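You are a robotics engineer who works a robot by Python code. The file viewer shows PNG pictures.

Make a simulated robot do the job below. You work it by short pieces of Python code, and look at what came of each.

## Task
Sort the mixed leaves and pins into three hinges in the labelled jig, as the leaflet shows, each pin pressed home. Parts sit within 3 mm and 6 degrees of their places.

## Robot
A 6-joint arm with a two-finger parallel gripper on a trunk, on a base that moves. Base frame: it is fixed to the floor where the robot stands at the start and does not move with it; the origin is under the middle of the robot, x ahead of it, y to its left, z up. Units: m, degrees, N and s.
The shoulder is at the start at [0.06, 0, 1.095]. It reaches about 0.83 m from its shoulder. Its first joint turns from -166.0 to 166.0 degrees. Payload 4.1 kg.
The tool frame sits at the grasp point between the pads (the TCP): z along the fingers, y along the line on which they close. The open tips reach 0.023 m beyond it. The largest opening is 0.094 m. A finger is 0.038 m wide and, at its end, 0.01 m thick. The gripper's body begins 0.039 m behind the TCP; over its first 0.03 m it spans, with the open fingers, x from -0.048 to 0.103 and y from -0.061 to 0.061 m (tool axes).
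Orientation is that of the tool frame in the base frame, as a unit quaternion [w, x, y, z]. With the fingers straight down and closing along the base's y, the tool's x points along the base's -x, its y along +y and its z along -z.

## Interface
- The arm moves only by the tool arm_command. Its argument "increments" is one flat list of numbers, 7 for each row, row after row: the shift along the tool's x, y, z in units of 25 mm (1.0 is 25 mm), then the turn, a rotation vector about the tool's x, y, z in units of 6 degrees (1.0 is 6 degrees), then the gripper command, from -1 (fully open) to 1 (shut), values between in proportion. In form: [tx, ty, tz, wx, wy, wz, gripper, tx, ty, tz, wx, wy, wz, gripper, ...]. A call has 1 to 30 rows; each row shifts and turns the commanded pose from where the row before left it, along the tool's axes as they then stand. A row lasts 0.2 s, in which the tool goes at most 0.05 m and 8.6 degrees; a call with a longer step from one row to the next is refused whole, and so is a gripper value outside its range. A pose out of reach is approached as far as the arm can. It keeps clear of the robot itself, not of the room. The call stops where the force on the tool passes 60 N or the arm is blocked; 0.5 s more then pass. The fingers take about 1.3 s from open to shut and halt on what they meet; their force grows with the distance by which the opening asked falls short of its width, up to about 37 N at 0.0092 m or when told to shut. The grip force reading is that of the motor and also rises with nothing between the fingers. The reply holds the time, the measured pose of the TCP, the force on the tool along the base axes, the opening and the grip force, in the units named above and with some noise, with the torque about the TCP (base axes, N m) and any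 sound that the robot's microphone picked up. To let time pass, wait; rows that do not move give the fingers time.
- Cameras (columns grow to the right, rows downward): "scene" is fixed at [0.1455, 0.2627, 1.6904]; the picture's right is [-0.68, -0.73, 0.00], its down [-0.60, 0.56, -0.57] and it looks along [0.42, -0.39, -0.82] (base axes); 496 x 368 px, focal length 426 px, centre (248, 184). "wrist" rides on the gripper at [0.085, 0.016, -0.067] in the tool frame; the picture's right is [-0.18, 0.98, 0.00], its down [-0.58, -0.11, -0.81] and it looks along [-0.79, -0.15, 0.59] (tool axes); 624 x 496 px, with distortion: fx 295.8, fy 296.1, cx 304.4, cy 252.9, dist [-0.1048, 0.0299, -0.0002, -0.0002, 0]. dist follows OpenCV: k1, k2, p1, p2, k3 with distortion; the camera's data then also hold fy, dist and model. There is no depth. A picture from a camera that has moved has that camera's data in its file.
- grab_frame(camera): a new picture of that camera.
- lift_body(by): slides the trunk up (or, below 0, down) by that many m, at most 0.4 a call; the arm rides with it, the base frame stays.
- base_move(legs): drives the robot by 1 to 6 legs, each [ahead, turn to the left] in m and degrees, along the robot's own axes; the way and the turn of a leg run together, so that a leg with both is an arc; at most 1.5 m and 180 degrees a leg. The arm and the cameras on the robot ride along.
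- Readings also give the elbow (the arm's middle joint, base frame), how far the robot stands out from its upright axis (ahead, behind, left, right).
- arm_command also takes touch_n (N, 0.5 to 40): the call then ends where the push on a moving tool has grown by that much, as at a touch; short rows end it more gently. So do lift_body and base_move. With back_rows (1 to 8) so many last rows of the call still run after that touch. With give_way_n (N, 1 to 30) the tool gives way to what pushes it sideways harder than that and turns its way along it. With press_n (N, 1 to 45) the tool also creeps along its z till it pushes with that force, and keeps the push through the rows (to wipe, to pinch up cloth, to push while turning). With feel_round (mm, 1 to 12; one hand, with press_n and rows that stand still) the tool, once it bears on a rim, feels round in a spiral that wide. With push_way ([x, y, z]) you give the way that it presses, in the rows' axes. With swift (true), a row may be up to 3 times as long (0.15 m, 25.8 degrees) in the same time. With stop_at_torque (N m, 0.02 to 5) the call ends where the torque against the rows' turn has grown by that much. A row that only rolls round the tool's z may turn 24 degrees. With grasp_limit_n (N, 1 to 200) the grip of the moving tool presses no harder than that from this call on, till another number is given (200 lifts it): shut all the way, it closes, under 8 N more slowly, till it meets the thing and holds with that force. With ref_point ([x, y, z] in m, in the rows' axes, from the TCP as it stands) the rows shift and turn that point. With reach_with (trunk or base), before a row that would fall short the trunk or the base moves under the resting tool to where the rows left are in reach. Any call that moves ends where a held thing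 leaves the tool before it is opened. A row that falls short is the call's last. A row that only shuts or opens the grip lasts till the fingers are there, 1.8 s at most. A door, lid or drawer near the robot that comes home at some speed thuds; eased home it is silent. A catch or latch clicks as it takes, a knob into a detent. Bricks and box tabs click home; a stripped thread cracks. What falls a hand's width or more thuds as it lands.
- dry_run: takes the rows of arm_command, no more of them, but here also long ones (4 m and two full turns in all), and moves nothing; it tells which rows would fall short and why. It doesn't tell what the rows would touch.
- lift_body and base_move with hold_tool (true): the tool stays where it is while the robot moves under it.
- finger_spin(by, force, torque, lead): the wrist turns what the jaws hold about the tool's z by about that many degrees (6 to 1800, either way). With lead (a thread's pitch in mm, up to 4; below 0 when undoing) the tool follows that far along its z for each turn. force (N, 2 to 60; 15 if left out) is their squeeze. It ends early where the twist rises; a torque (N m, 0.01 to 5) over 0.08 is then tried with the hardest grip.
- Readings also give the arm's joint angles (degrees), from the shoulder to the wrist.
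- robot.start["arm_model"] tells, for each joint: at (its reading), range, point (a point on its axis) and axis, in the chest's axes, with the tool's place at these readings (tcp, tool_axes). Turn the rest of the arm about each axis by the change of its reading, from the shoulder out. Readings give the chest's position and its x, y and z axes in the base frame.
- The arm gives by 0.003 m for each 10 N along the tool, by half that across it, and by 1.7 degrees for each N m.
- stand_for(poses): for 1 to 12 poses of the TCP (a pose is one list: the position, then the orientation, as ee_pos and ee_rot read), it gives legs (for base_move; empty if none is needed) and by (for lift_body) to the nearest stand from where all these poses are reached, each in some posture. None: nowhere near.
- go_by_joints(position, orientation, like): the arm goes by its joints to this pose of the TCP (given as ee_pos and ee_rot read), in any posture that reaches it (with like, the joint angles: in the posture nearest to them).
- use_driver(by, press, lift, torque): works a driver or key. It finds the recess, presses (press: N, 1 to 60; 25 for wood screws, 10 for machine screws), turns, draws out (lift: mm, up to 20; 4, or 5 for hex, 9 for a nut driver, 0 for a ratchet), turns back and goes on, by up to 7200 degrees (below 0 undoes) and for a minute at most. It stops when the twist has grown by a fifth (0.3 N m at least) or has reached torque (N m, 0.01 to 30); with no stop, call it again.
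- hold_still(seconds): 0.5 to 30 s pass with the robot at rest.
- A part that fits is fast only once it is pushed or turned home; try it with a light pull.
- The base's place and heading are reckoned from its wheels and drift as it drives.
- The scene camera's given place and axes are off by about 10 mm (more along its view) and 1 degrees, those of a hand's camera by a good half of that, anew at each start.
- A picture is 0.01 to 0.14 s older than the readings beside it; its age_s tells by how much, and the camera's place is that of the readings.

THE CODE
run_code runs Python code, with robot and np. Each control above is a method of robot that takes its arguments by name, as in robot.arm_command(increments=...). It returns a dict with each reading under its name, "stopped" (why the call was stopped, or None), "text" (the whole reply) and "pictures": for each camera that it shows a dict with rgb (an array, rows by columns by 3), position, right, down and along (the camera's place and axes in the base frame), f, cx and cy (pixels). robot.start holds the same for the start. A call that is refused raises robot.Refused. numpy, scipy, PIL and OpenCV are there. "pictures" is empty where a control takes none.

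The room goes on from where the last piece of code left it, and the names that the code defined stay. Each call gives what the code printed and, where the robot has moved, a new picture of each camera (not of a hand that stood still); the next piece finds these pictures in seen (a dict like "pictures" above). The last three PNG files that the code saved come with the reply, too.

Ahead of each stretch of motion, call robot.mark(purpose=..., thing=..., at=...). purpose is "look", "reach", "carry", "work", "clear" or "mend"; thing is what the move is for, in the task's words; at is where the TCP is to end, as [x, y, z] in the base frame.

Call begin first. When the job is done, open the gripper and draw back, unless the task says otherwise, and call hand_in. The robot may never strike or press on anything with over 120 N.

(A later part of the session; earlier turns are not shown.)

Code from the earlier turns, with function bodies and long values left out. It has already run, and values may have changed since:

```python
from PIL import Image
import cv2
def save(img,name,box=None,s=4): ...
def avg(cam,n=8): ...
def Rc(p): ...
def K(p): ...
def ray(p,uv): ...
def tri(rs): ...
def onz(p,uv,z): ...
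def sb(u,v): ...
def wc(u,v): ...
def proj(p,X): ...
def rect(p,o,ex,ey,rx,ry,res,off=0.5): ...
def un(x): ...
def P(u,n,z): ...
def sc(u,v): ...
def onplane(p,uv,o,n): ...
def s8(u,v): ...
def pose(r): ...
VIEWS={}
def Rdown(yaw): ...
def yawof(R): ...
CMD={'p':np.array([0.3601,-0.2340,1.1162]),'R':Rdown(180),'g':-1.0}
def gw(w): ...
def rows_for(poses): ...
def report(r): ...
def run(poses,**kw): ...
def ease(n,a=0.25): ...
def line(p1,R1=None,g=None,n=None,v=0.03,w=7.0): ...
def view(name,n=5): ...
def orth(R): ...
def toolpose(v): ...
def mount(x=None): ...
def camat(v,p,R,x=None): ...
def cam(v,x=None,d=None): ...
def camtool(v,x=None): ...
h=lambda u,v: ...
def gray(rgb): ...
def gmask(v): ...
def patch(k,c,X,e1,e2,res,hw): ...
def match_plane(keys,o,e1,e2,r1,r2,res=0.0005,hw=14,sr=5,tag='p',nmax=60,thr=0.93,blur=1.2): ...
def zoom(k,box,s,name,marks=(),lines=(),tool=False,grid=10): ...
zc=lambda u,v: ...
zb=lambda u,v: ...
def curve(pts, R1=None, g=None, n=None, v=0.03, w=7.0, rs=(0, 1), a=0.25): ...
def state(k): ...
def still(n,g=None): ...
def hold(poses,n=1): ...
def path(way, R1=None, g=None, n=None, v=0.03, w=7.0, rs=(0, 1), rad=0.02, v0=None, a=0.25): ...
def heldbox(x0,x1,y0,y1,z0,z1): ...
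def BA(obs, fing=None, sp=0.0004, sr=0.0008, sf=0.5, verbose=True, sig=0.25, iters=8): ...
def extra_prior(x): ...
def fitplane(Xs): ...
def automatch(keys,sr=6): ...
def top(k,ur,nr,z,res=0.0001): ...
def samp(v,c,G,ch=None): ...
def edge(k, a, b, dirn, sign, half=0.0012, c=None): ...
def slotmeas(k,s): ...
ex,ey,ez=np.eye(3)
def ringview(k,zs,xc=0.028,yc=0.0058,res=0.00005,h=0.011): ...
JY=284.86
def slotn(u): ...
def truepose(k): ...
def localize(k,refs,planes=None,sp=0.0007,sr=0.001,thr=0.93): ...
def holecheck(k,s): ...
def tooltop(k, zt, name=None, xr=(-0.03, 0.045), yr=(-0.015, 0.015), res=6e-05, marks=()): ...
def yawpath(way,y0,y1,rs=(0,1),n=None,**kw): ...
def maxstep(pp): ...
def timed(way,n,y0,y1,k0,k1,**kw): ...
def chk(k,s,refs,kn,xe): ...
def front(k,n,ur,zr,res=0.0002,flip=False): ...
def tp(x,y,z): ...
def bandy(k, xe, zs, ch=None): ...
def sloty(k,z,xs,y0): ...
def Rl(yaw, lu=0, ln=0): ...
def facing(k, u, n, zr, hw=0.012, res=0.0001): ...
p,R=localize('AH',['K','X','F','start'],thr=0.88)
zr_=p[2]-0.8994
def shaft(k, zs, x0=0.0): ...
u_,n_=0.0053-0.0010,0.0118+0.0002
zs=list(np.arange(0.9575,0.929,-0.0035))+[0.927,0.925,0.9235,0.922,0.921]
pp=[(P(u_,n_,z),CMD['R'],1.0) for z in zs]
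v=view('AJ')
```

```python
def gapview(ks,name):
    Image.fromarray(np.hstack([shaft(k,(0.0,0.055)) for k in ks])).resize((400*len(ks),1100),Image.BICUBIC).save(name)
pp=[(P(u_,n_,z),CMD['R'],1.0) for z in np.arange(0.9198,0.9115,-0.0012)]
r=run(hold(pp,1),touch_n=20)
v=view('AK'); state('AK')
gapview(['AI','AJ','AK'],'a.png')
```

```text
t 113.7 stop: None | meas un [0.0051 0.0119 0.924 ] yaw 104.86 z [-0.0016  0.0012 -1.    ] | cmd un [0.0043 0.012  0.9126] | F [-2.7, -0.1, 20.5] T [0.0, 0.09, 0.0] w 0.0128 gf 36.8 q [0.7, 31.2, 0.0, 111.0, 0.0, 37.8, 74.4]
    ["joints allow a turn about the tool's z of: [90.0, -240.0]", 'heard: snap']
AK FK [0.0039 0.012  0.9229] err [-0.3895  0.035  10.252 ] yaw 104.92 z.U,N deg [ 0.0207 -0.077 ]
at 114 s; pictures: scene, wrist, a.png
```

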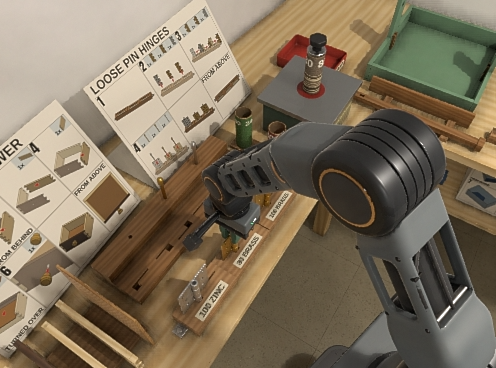

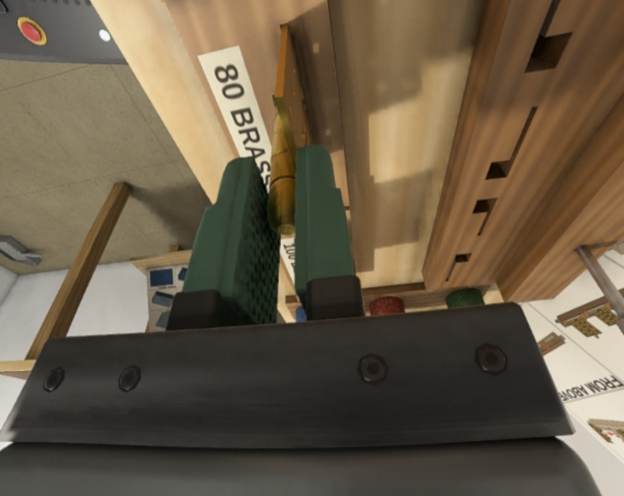

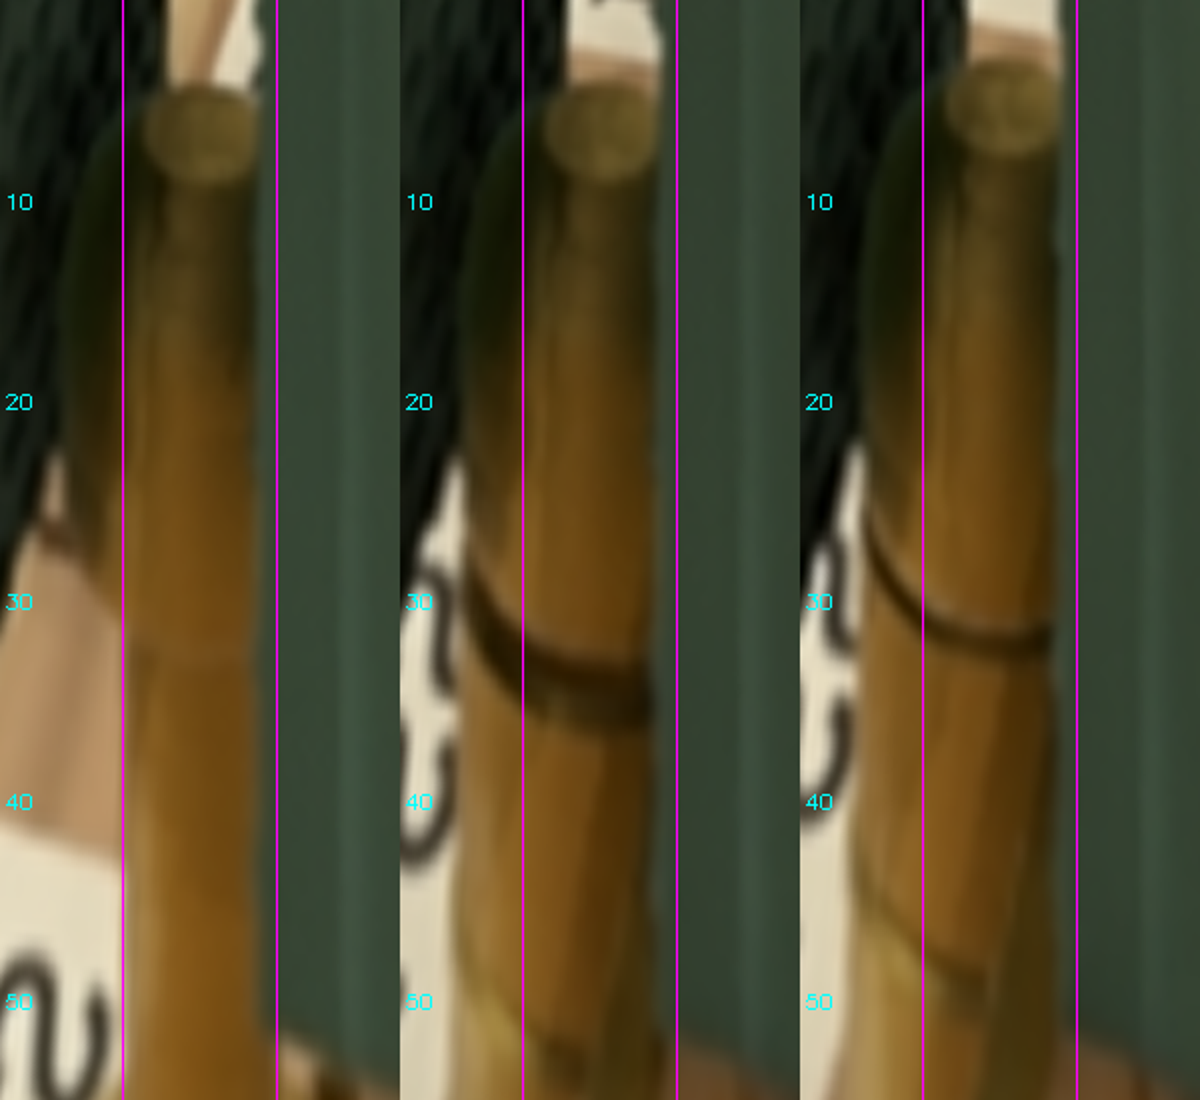

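```python
robot.mark(purpose='work',thing='light pull on the 80 brass pin',at=P(0.0045,0.012,0.9255).tolist())
pp=[(P(u_,n_,z),CMD['R'],1.0) for z in (0.917,0.921,0.9235,0.9252)]
r=run(hold(pp,3))
v=view('AL'); state('AL')
gapview(['AK','AL'],'a.png')
```

```text
t 115.1 stop: None | meas un [0.0051 0.0116 0.9274] yaw 104.95 z [-0.0044  0.0009 -1.    ] | cmd un [0.0043 0.012  0.9252] | F [-0.5, -0.7, -2.3] T [-0.05, -0.02, 0.02] w 0.0127 gf 37.0 q [0.7, 30.3, 0.0, 111.3, 0.1, 38.5, 74.4]
    ['mean force: [0.16, 0.01, -2.33]', "joints allow a turn about the tool's z of: [90.0, -240.0]"]
AL FK [0.0046 0.0122 0.9274] err [0.28   0.1997 2.2044] yaw 104.82 z.U,N deg [-0.0919 -0.1418]
at 115 s; pictures: scene, wrist, a.png
```

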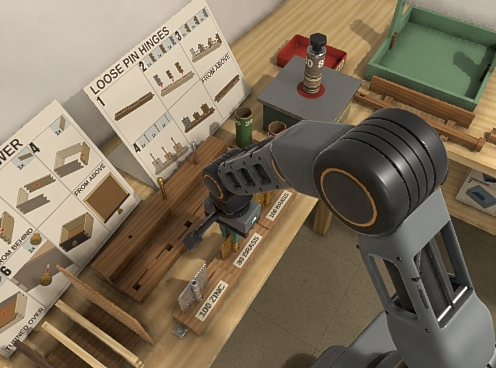

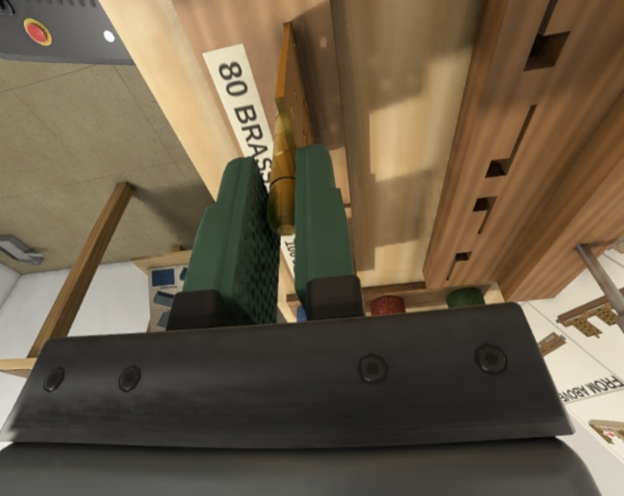

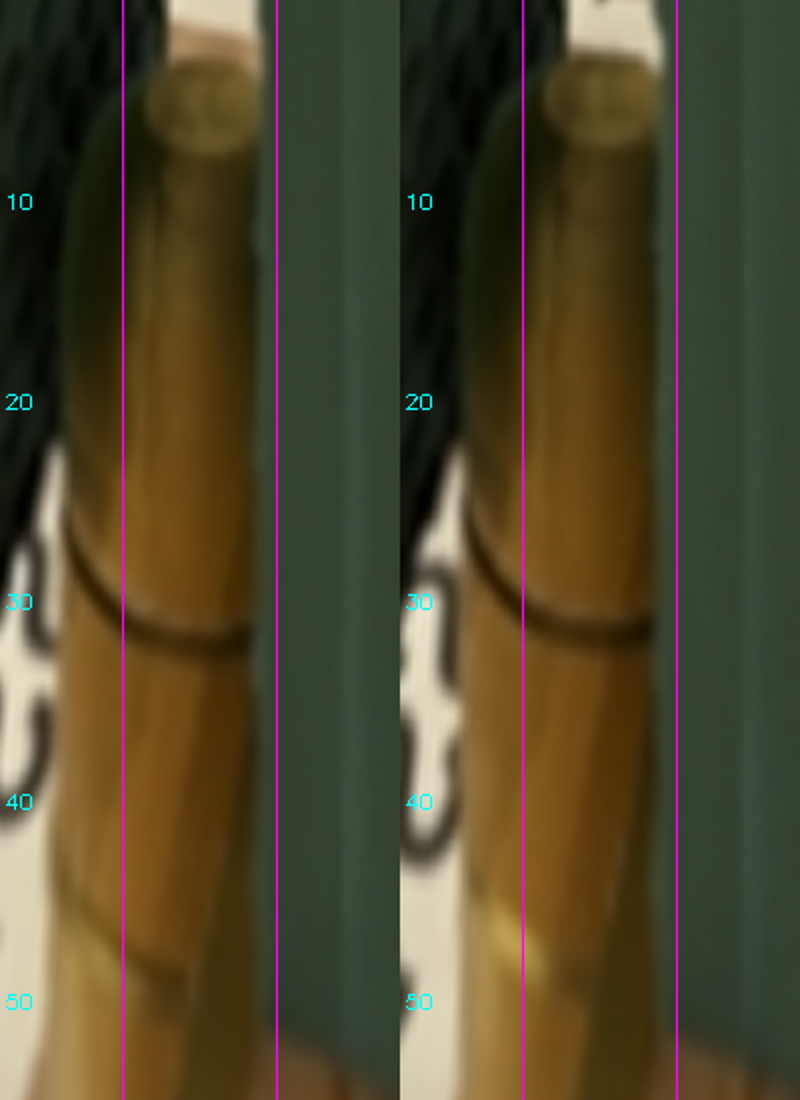

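```python
r=run(hold([(P(u_,n_,z),CMD['R'],1.0) for z in (0.9232,0.9215,0.9205)],1))
robot.mark(purpose='clear',thing='80 brass pin',at=P(u_,n_,0.96).tolist())
r=run(still(1,gw(0.034)))
v=view('AM')
robot.mark(purpose='reach',thing='100 brass pin',at=P(0.0171,0.212,0.942).tolist())
pp=path([P(u_,n_,0.965),P(0.0171,0.2118,0.98),P(0.0171,0.2118,0.941)],Rl(105,0,0.15),v=0.032,rad=0.016,a=0.3)
r=run(hold(pp,1))
v=view('AN'); state('AN')
save(VIEWS['AM']['rgb'],'a.png',(200,0,380,260),4)
Image.fromarray(np.vstack([tooltop('AN',0.014,None,xr=(-0.02,0.04),marks=[(0,0,.0071)]),tooltop('AN',0.9423-0.858,None,xr=(-0.02,0.04),marks=[(0,0,.0045)])])).save('b.png')
```

```text
t 116.0 stop: None | meas un [0.005  0.0114 0.9238] yaw 104.95 z [-0.0044  0.0009 -1.    ] | cmd un [0.0043 0.012  0.9205] | F [0.2, 0.6, 0.1] T [0.0, 0.04, 0.02] w 0.0127 gf 37.4 q [0.8, 31.1, 0.0, 111.1, 0.1, 38.1, 74.2]
    ["joints allow a turn about the tool's z of: [90.0, -240.0]"]
t 117.0 stop: None | meas un [0.0052 0.0113 0.9225] yaw 104.95 z [-0.0044  0.0009 -1.    ] | cmd un [0.0043 0.012  0.9205] | F [-0.3, -0.2, 0.1] T [-0.01, 0.0, 0.01] w 0.0339 gf 0.1 q [0.7, 31.2, 0.0, 111.1, 0.1, 38.0, 74.3]
    ['mean force: [-0.5, 0.3, 1.16]', "joints allow a turn about the tool's z of: [90.0, -240.0]"]
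t 119.7 stop: None | meas un [0.0185 0.211  0.943 ] yaw 104.95 z [-0.0028 -0.0004 -1.    ] | cmd un [0.0171 0.2118 0.941 ] | F [-0.7, -0.3, 0.4] T [0.0, -0.03, 0.01] w 0.0339 gf 0.1 q [-3.1, 63.2, 0.0, 47.1, 0.1, 69.8, 78.1]
    ["joints allow a turn about the tool's z of: [90.0, -250.0]"]
AN FK [0.0176 0.2109 0.9435] err [ 0.5452 -0.8819  2.501 ] yaw 104.91 z.U,N deg [-0.0958 -0.1514]
at 120 s; pictures: scene, wrist, a.png, b.png
```

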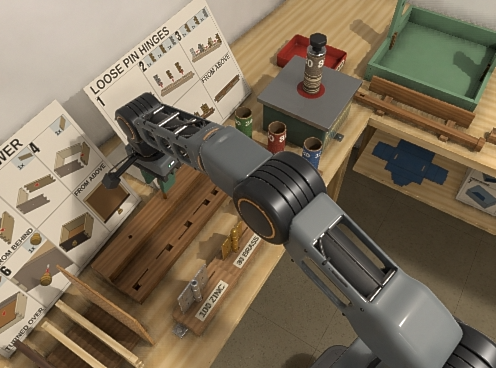

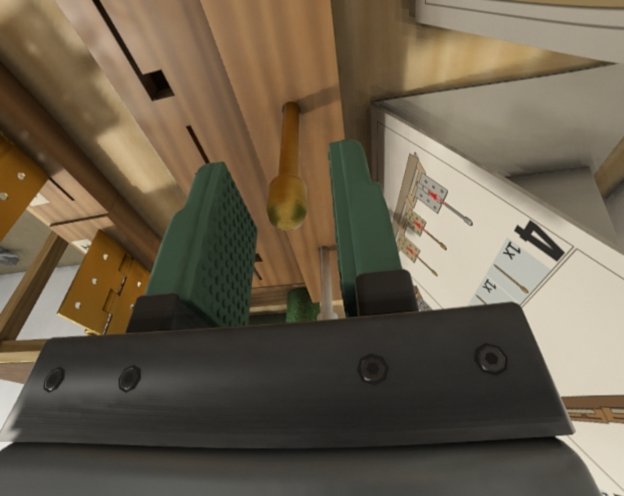

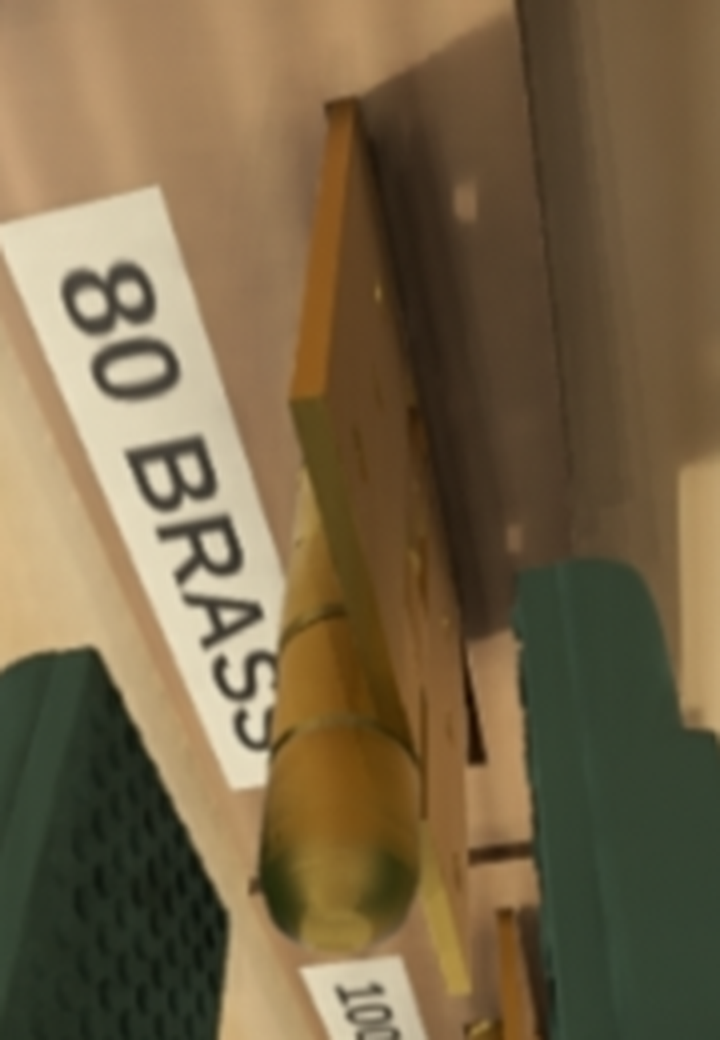

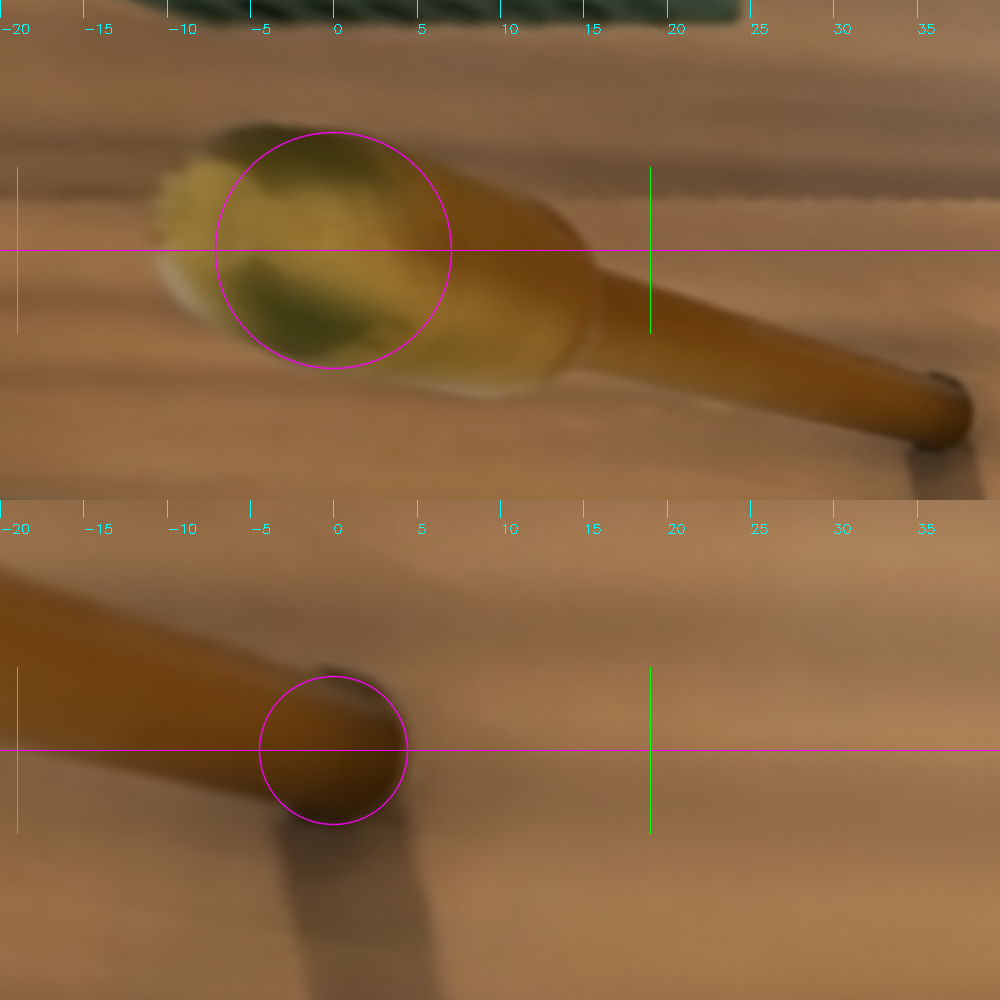

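```python
q=P(0.0171,0.2117,0.9408)
r=run([(q,Rl(105,0,0.15),1.0)]*4)
robot.mark(purpose='carry',thing='100 brass pin',at=P(0.14,0.0115,1.05).tolist())
pp=path([P(0.0171,0.2117,1.012),P(0.04,0.172,1.055),P(0.1392,0.0117,1.064),P(0.1392,0.0117,1.051)],Rl(JY-180,-0.05,0),v=0.028,rad=0.015,rs=(0.3,0.9),a=0.3)
r=run(hold(pp,2))
v=view('AO'); state('AO'); v['held']=heldbox(-.008,.008,-.008,.008,0.005,.124)
save(v['rgb'],'a.png',(220,0,360,180),6)
p,R=localize('AO',['T','T2','A','start'],thr=0.88)
zr_=p[2]-0.9184
tooltop('AO',zr_,'b.png',xr=(-0.045,0.045),yr=(-.011,.011),res=0.00005,marks=[(0,0,.007),(0,0,.004)])
Image.fromarray(shaft('AO',(0.02,0.145))).save('c.png')
```

```text
t 121.2 stop: None | meas un [0.0185 0.2111 0.9429] yaw 104.95 z [ 0.0012  0.0016 -1.    ] | cmd un [0.0171 0.2117 0.9408] | F [-0.2, 0.1, 0.1] T [-0.03, 0.04, 0.04] w 0.013 gf 37.3 q [-3.1, 63.2, 0.0, 47.1, 0.1, 69.7, 78.1]
    ['mean force: [-0.06, 0.09, 0.0]', "joints allow a turn about the tool's z of: [90.0, -250.0]"]
t 125.0 stop: None | meas un [0.1394 0.011  1.0541] yaw 104.95 z [-0.0016  0.0012 -1.    ] | cmd un [0.1392 0.0117 1.051 ] | F [-0.6, 0.5, -1.2] T [0.0, -0.01, -0.02] w 0.013 gf 37.6 q [16.4, 25.6, 0.0, 93.2, 0.0, 61.3, 58.6]
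    ['mean force: [0.08, 0.14, -0.64]', "joints allow a turn about the tool's z of: [110.0, -230.0]"]
AO FK [0.1392 0.0102 1.0531] err [ 0.0407 -1.5135  2.1059] yaw 104.91 z.U,N deg [-0.0968 -0.1737]
AO loc n=25 med 0.24 TCP [ 139.2169   12.6469 1052.5948] vs cmd [0.0169 0.9469 1.5948] yaw 104.91 lean U,N [-0.1054 -0.1508]
at 125 s; pictures: scene, wrist, a.png, b.png, c.png
```

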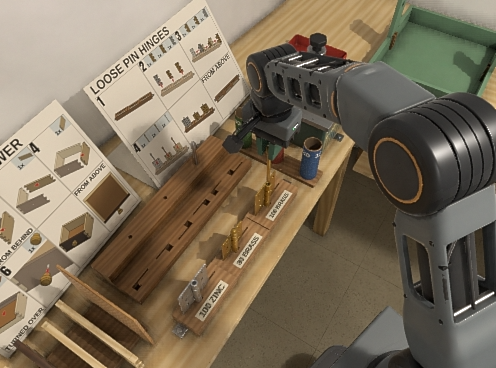

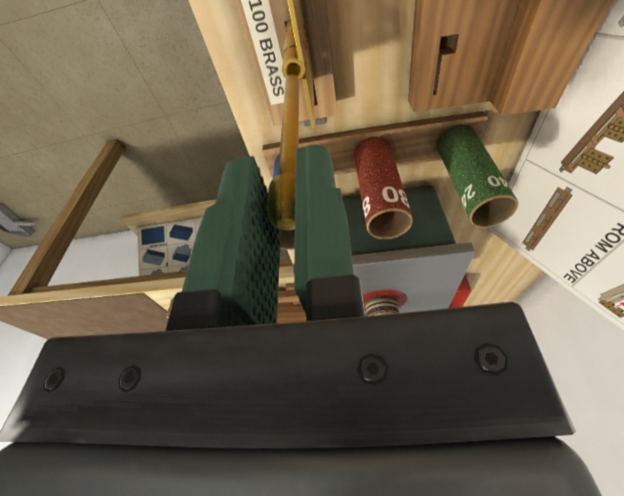

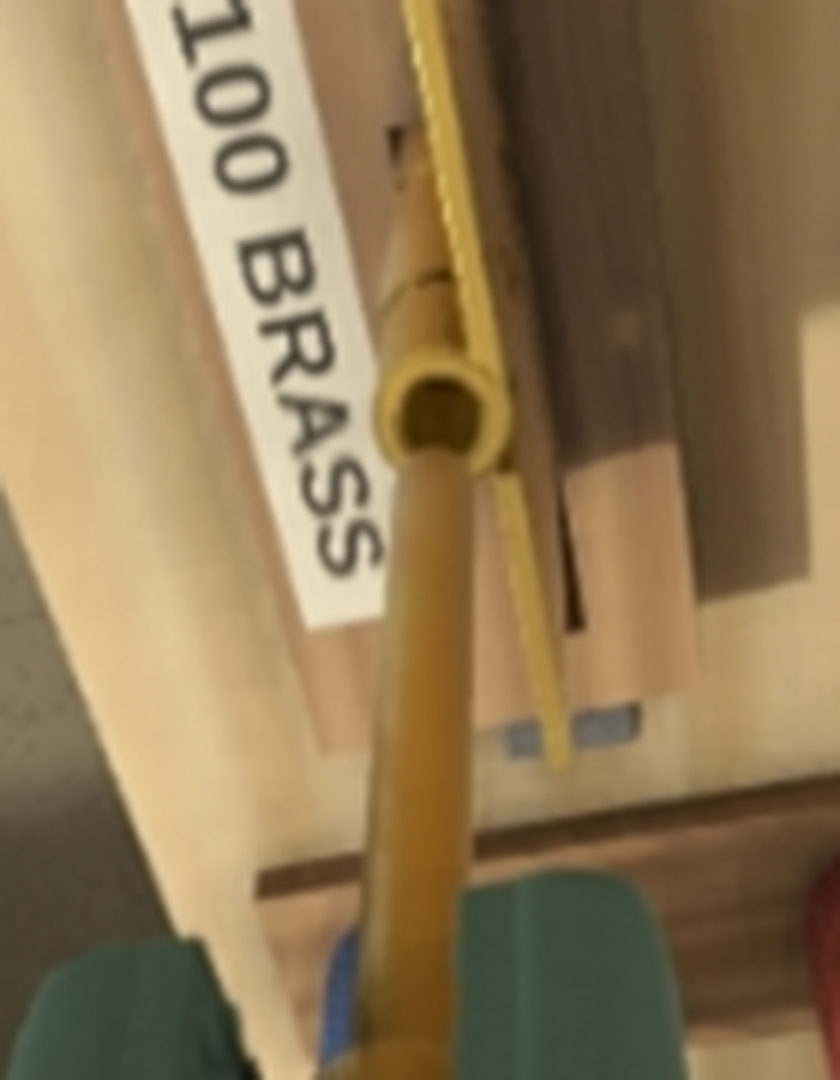

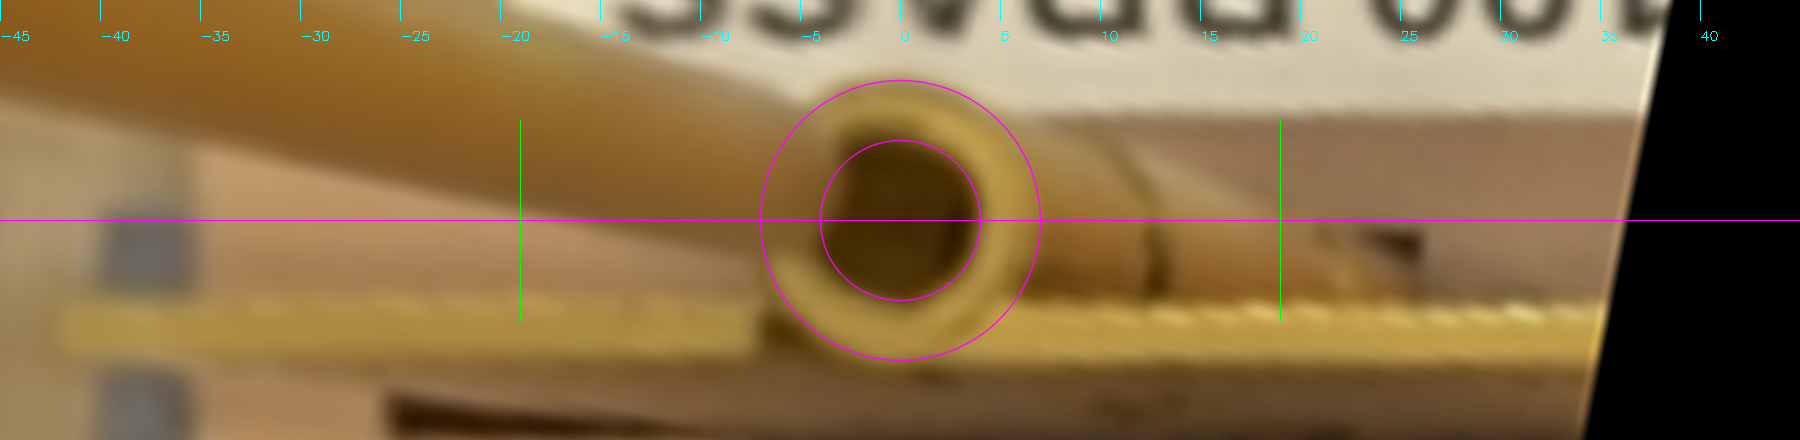

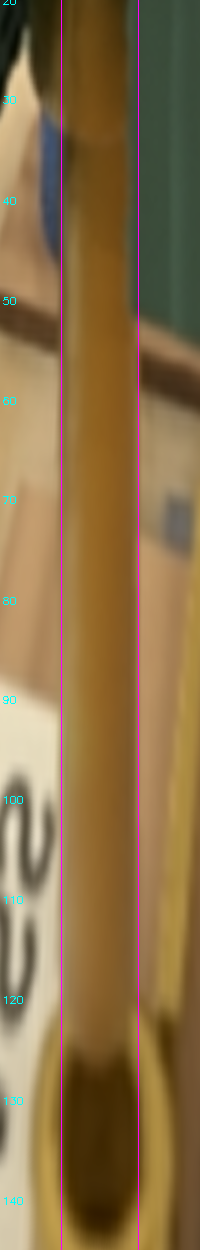

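```python
robot.mark(purpose='work',thing='put the 100 brass pin in and press it home',at=P(0.1395,0.0117,0.943).tolist())
u_,n_=0.1394,0.0118
zs=[1.048,1.045,1.042,1.039,1.036]+list(np.linspace(1.032,0.950,21))+[0.947,0.9445,0.9425,0.941]
pp=[(P(u_,n_,z),CMD['R'],1.0) for z in zs]
r=run(pp,touch_n=12)
v=view('AP'); state('AP')
save(v['rgb'],'a.png',(200,0,380,260),4)
```

```text
t 129.3 stop: stopped in row 19: the force on the tool changed by as much as was asked; the commanded pose now lies on the row's line, as far along as the tool got | meas un [0.1402 0.0131 0.9913] yaw 104.95 z [-0.0032  0.0024 -1.    ] | cmd un [0.1394 0.0118 0.941 ] | F [-0.2, -0.2, -4.1] T [-0.04, 0.04, 0.01] w 0.013 gf 37.1 q [16.2, 30.9, 0.0, 96.6, -0.1, 52.7, 58.9]
    ["joints allow a turn about the tool's z of: [110.0, -230.0]", "stopped in row 19: the force on the tool changed by as much as was asked; the commanded pose now lies on the row's line, as far along as the tool got"]
AP FK [0.1378 0.0125 0.9907] err [-1.6043  0.7269 49.7211] yaw 104.91 z.U,N deg [-0.0409 -0.2899]
at 129 s; pictures: scene, wrist, a.png
```

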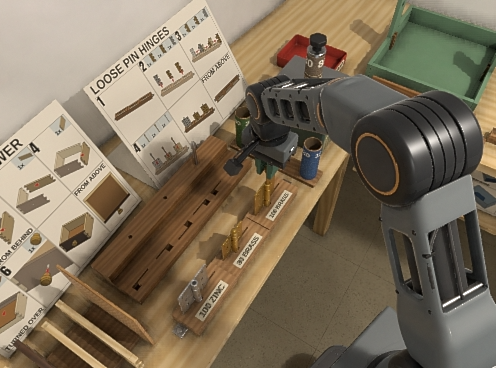

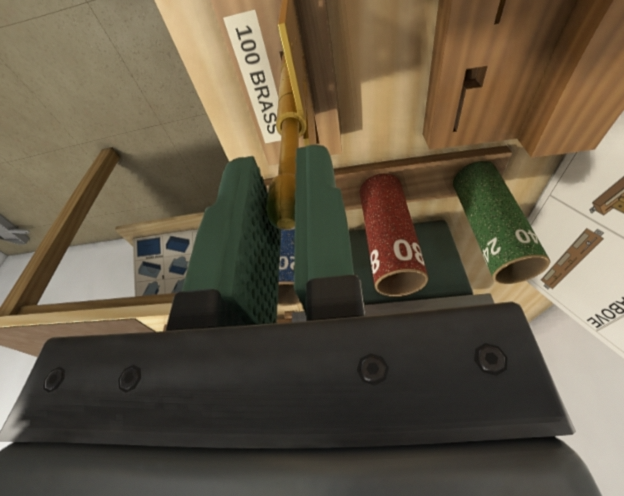

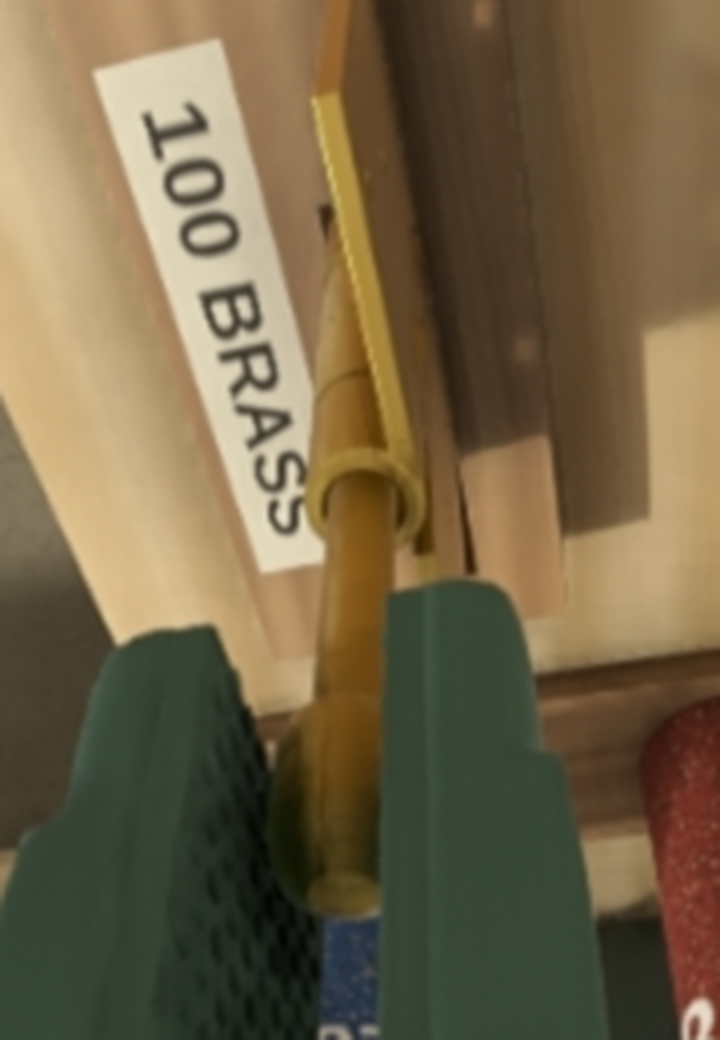

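```python
CMD['p'][2]=0.9905
zs=list(np.linspace(0.988,0.946,16))+[0.944,0.942,0.9405]
pp=[(P(u_,n_,z),CMD['R'],1.0) for z in zs]
r=run(pp,touch_n=26)
v=view('AQ'); state('AQ')
gapview(['AP','AQ'],'a.png')
```

```text
t 133.5 stop: None | meas un [0.1406 0.0115 0.9455] yaw 104.95 z [-0.0016  0.0012 -1.    ] | cmd un [0.1394 0.0118 0.9405] | F [-1.7, 0.2, 8.0] T [0.05, 0.18, -0.02] w 0.013 gf 36.8 q [16.4, 35.8, 0.0, 97.5, 0.0, 46.9, 58.6]
    ["joints allow a turn about the tool's z of: [110.0, -230.0]", 'heard: snap']
AQ FK [0.1391 0.0113 0.9443] err [-0.2746 -0.4654  3.7931] yaw 104.86 z.U,N deg [-0.0963 -0.1253]
at 134 s; pictures: scene, wrist, a.png
```

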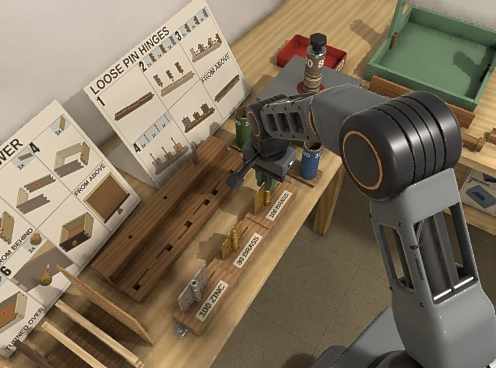

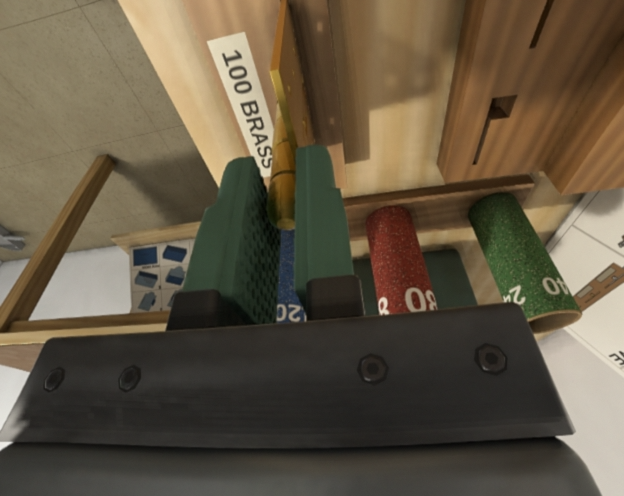

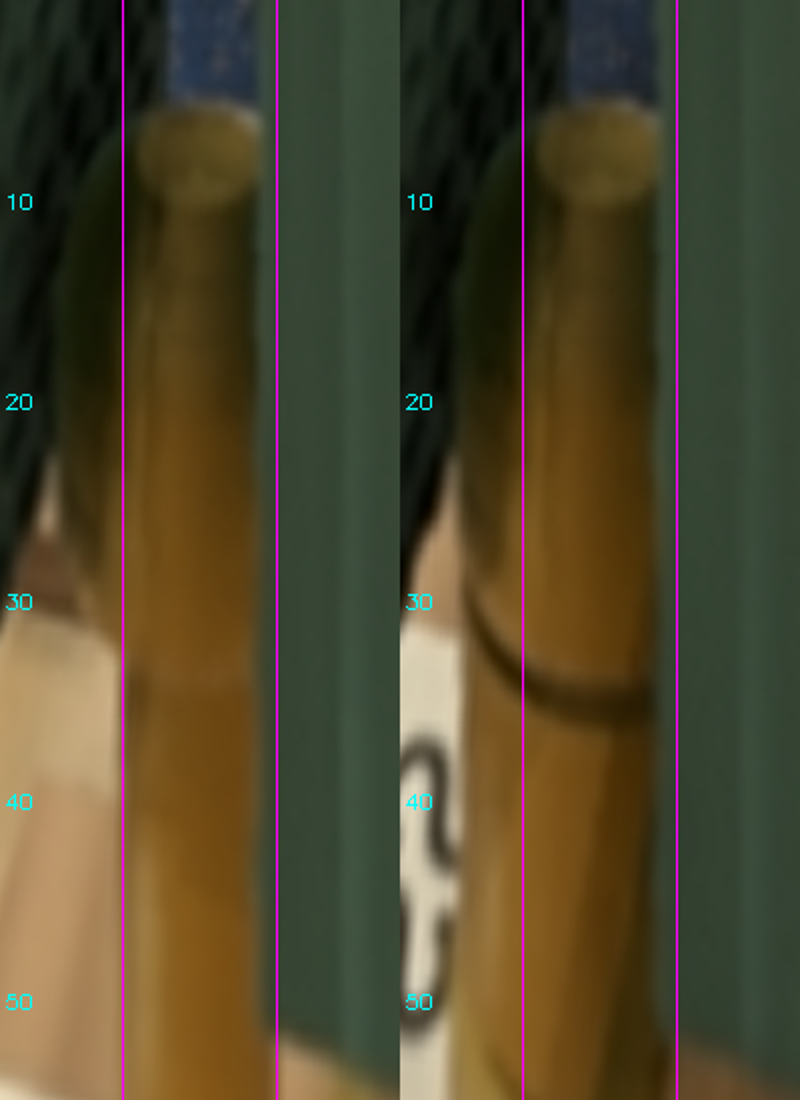

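```python
pp=[(P(u_,n_,z),CMD['R'],1.0) for z in (0.939,0.9375,0.9362,0.935)]
r=run(hold(pp,1),touch_n=16)
v=view('AR'); state('AR')
gapview(['AK','AQ','AR'],'a.png')
```

```text
t 134.7 stop: None | meas un [0.1406 0.0115 0.9452] yaw 104.86 z [-0.0012 -0.0016 -1.    ] | cmd un [0.1394 0.0118 0.935 ] | F [-3.4, -0.1, 16.7] T [0.0, 0.19, 0.03] w 0.013 gf 36.7 q [16.4, 35.9, 0.0, 97.4, 0.0, 46.7, 58.7]
    ["joints allow a turn about the tool's z of: [110.0, -230.0]"]
AR FK [0.1392 0.0114 0.944 ] err [-0.1606 -0.449   9.0418] yaw 104.86 z.U,N deg [ 0.023  -0.0284]
at 135 s; pictures: scene, wrist, a.png
```

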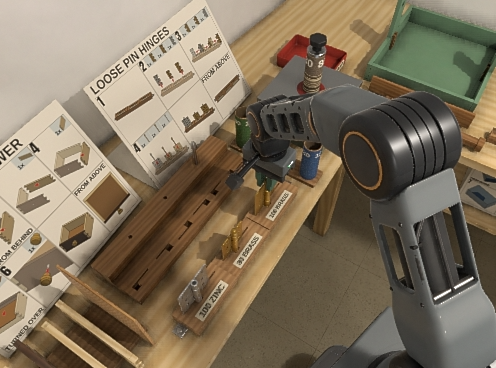

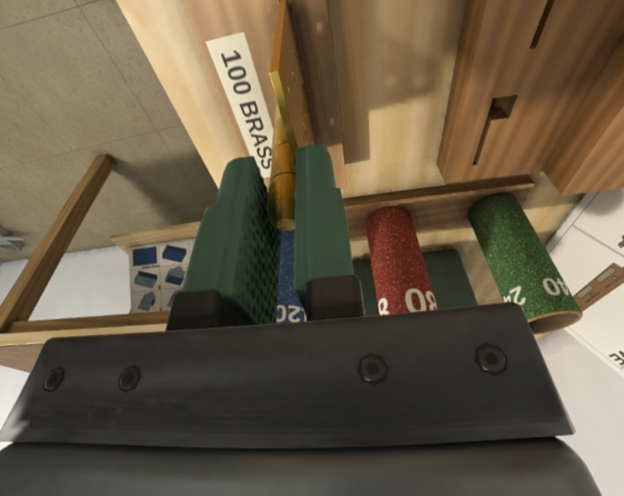

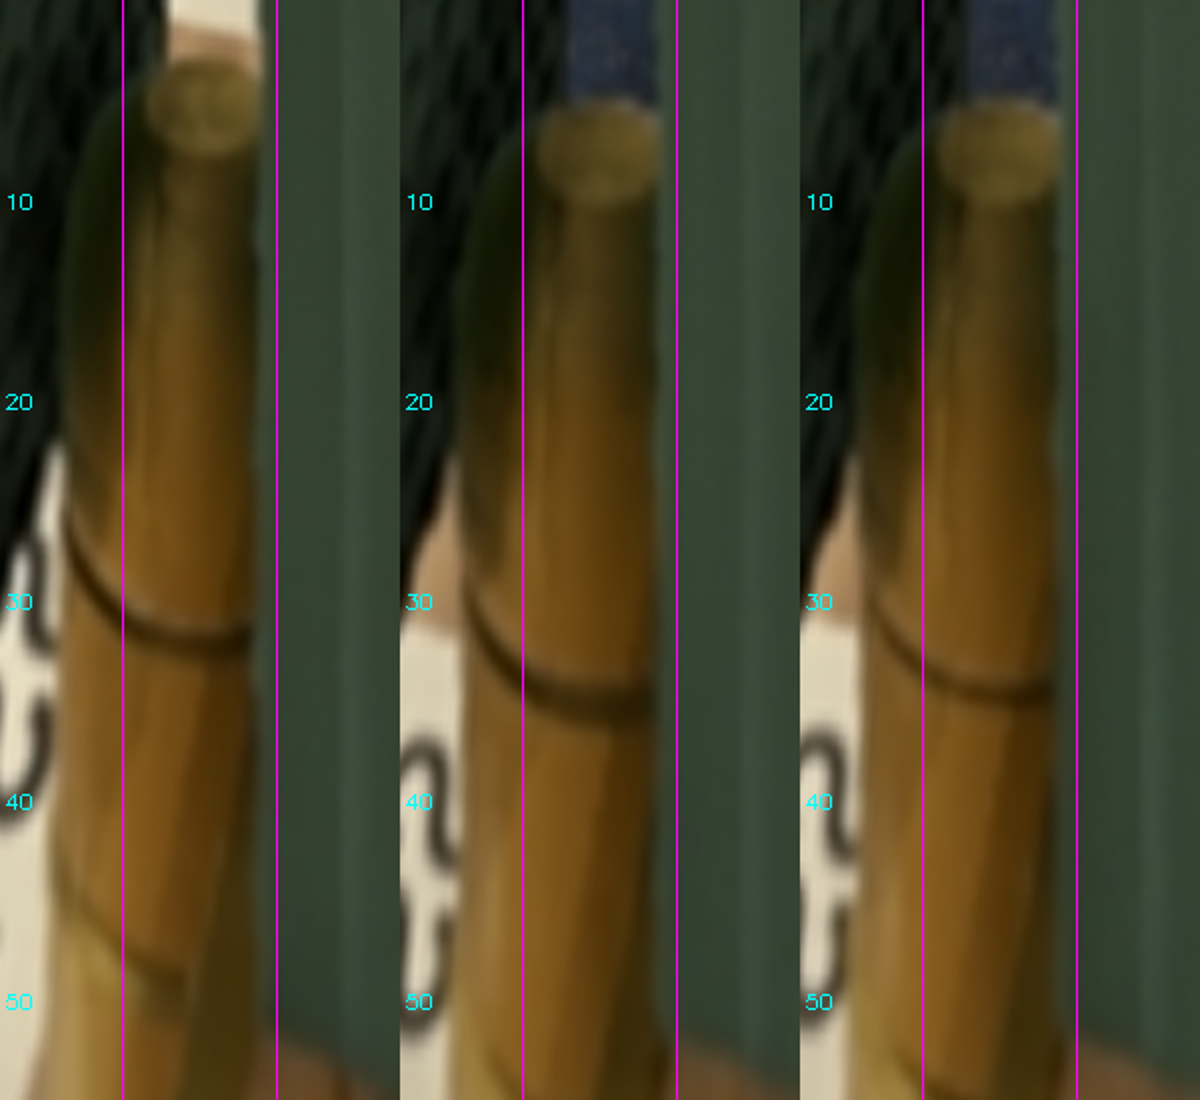

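```python
robot.mark(purpose='work',thing='light pull on the 100 brass pin',at=P(0.1395,0.0117,0.947).tolist())
pp=[(P(u_,n_,z),CMD['R'],1.0) for z in (0.9392,0.943,0.9455,0.947)]
r=run(hold(pp,3))
v=view('AS'); state('AS')
gapview(['AR','AS'],'a.png')
```

```text
t 136.2 stop: None | meas un [0.1401 0.0107 0.9475] yaw 104.86 z [-0.0028 -0.0004 -1.    ] | cmd un [0.1394 0.0118 0.947 ] | F [-0.3, -1.1, -2.9] T [0.0, 0.04, 0.01] w 0.013 gf 36.9 q [16.4, 35.4, 0.0, 97.8, 0.0, 46.9, 58.7]
    ['mean force: [-0.35, -0.41, -2.71]', "joints allow a turn about the tool's z of: [110.0, -230.0]"]
AS FK [0.1388 0.0109 0.9469] err [-0.5609 -0.9037 -0.0689] yaw 104.83 z.U,N deg [-0.0796 -0.1723]
at 136 s; pictures: scene, wrist, a.png
```

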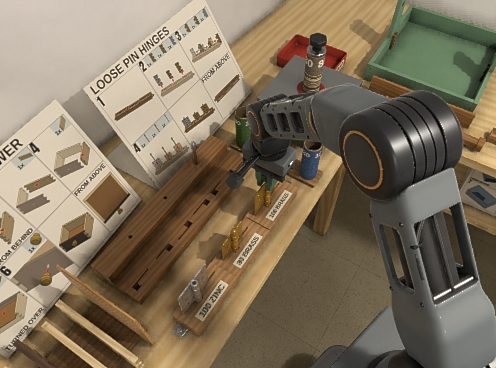

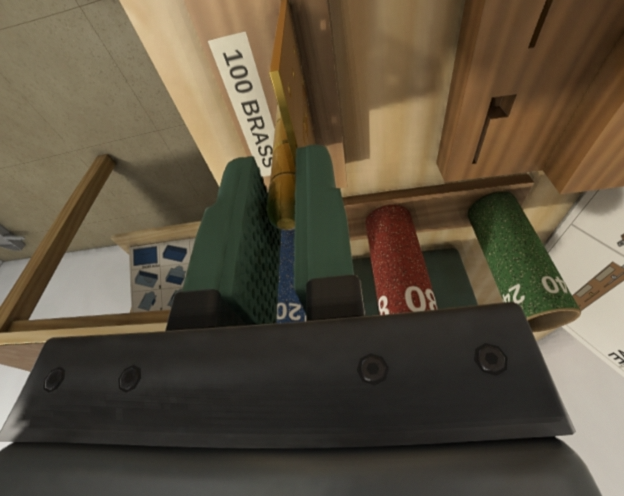

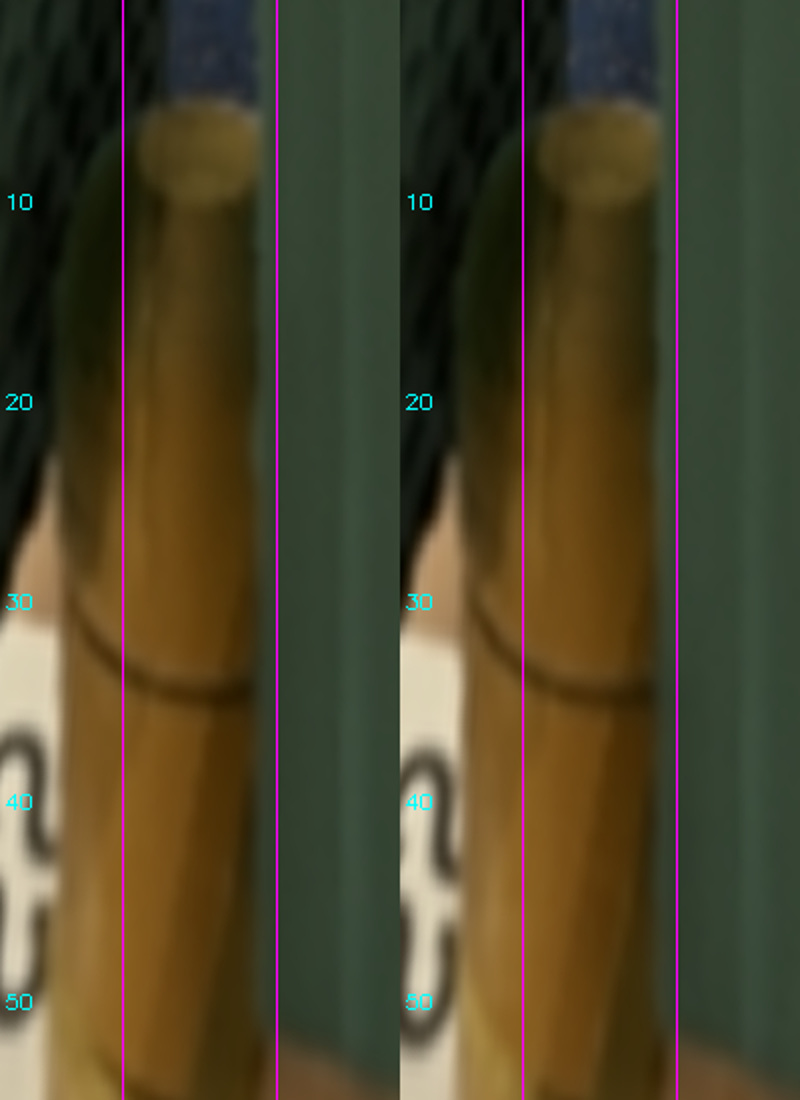

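```python
r=run(hold([(P(u_,n_,z),CMD['R'],1.0) for z in (0.945,0.9433,0.9422)],1))
robot.mark(purpose='clear',thing='100 brass pin',at=P(u_,n_,0.98).tolist())
r=run(still(1,gw(0.034)))
v=view('AT')
robot.mark(purpose='reach',thing='100 zinc pin',at=P(0.138,0.212,0.942).tolist())
pp=path([P(u_,n_,0.982),P(0.1378,0.2117,0.982),P(0.1378,0.2117,0.941)],Rl(105,0,0.15),v=0.032,rad=0.016,a=0.3)
print(robot.dry_run(increments=rows_for(pp))['text'])
r=run(hold(pp,1))
v=view('AU'); state('AU')
save(VIEWS['AT']['rgb'],'a.png',(200,0,380,260),4)
Image.fromarray(np.vstack([tooltop('AU',0.014,None,xr=(-0.02,0.04),marks=[(0,0,.0071)]),tooltop('AU',0.9423-0.858,None,xr=(-0.02,0.04),marks=[(0,0,.0045)])])).save('b.png')
```

```text
t 137.1 stop: None | meas un [0.1403 0.0117 0.9453] yaw 104.86 z [-0.0028 -0.0004 -1.    ] | cmd un [0.1394 0.0118 0.9422] | F [-1.2, 0.1, 3.5] T [0.03, 0.03, 0.0] w 0.013 gf 37.3 q [16.4, 35.8, 0.0, 97.7, 0.1, 46.7, 58.6]
    ["joints allow a turn about the tool's z of: [110.0, -230.0]"]
t 138.5 stop: None | meas un [0.1402 0.0117 0.9453] yaw 104.86 z [-0.0028 -0.0004 -1.    ] | cmd un [0.1394 0.0118 0.9422] | F [-0.2, -0.8, -0.2] T [0.02, 0.0, 0.02] w 0.0337 gf 0.0 q [16.4, 35.7, 0.0, 97.8, 0.1, 46.7, 58.6]
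    ['mean force: [0.33, 0.08, -0.08]', "joints allow a turn about the tool's z of: [110.0, -230.0]"]
would fall short: row 9 (row 9: the arm is stretched; short by 0.008 m and 0.0 degrees; no clear posture reaches the last pose from here; it does with the base 0.1 m ahead and 0.0 to the left; it does with the tool turned by [8.0, -29.0, 0.0] degrees about the base axes; with reach_with the robot looks for a place from which the rows are in reach)
t 140.8 stop: None | meas un [0.1368 0.2029 0.9742] yaw 104.86 z [-0.0028 -0.0004 -1.    ] | cmd un [0.1378 0.2117 0.941 ] | F [-0.2, 0.6, 0.5] T [0.0, 0.01, 0.01] w 0.0337 gf 0.0 q [7.3, 80.4, 0.0, 10.8, 0.0, 89.0, 67.8]
    ['out of reach, approached as far as the arm can: row 9 (row 9: the arm is stretched; short by 0.008 m and 0.0 degrees)', "joints allow a turn about the tool's z of: [100.0, -240.0]"]
AU FK [0.1357 0.2026 0.9738] err [-2.0617 -9.0698 32.8061] yaw 104.87 z.U,N deg [-0.106  -0.2218]
at 141 s; pictures: scene, wrist, a.png, b.png
```

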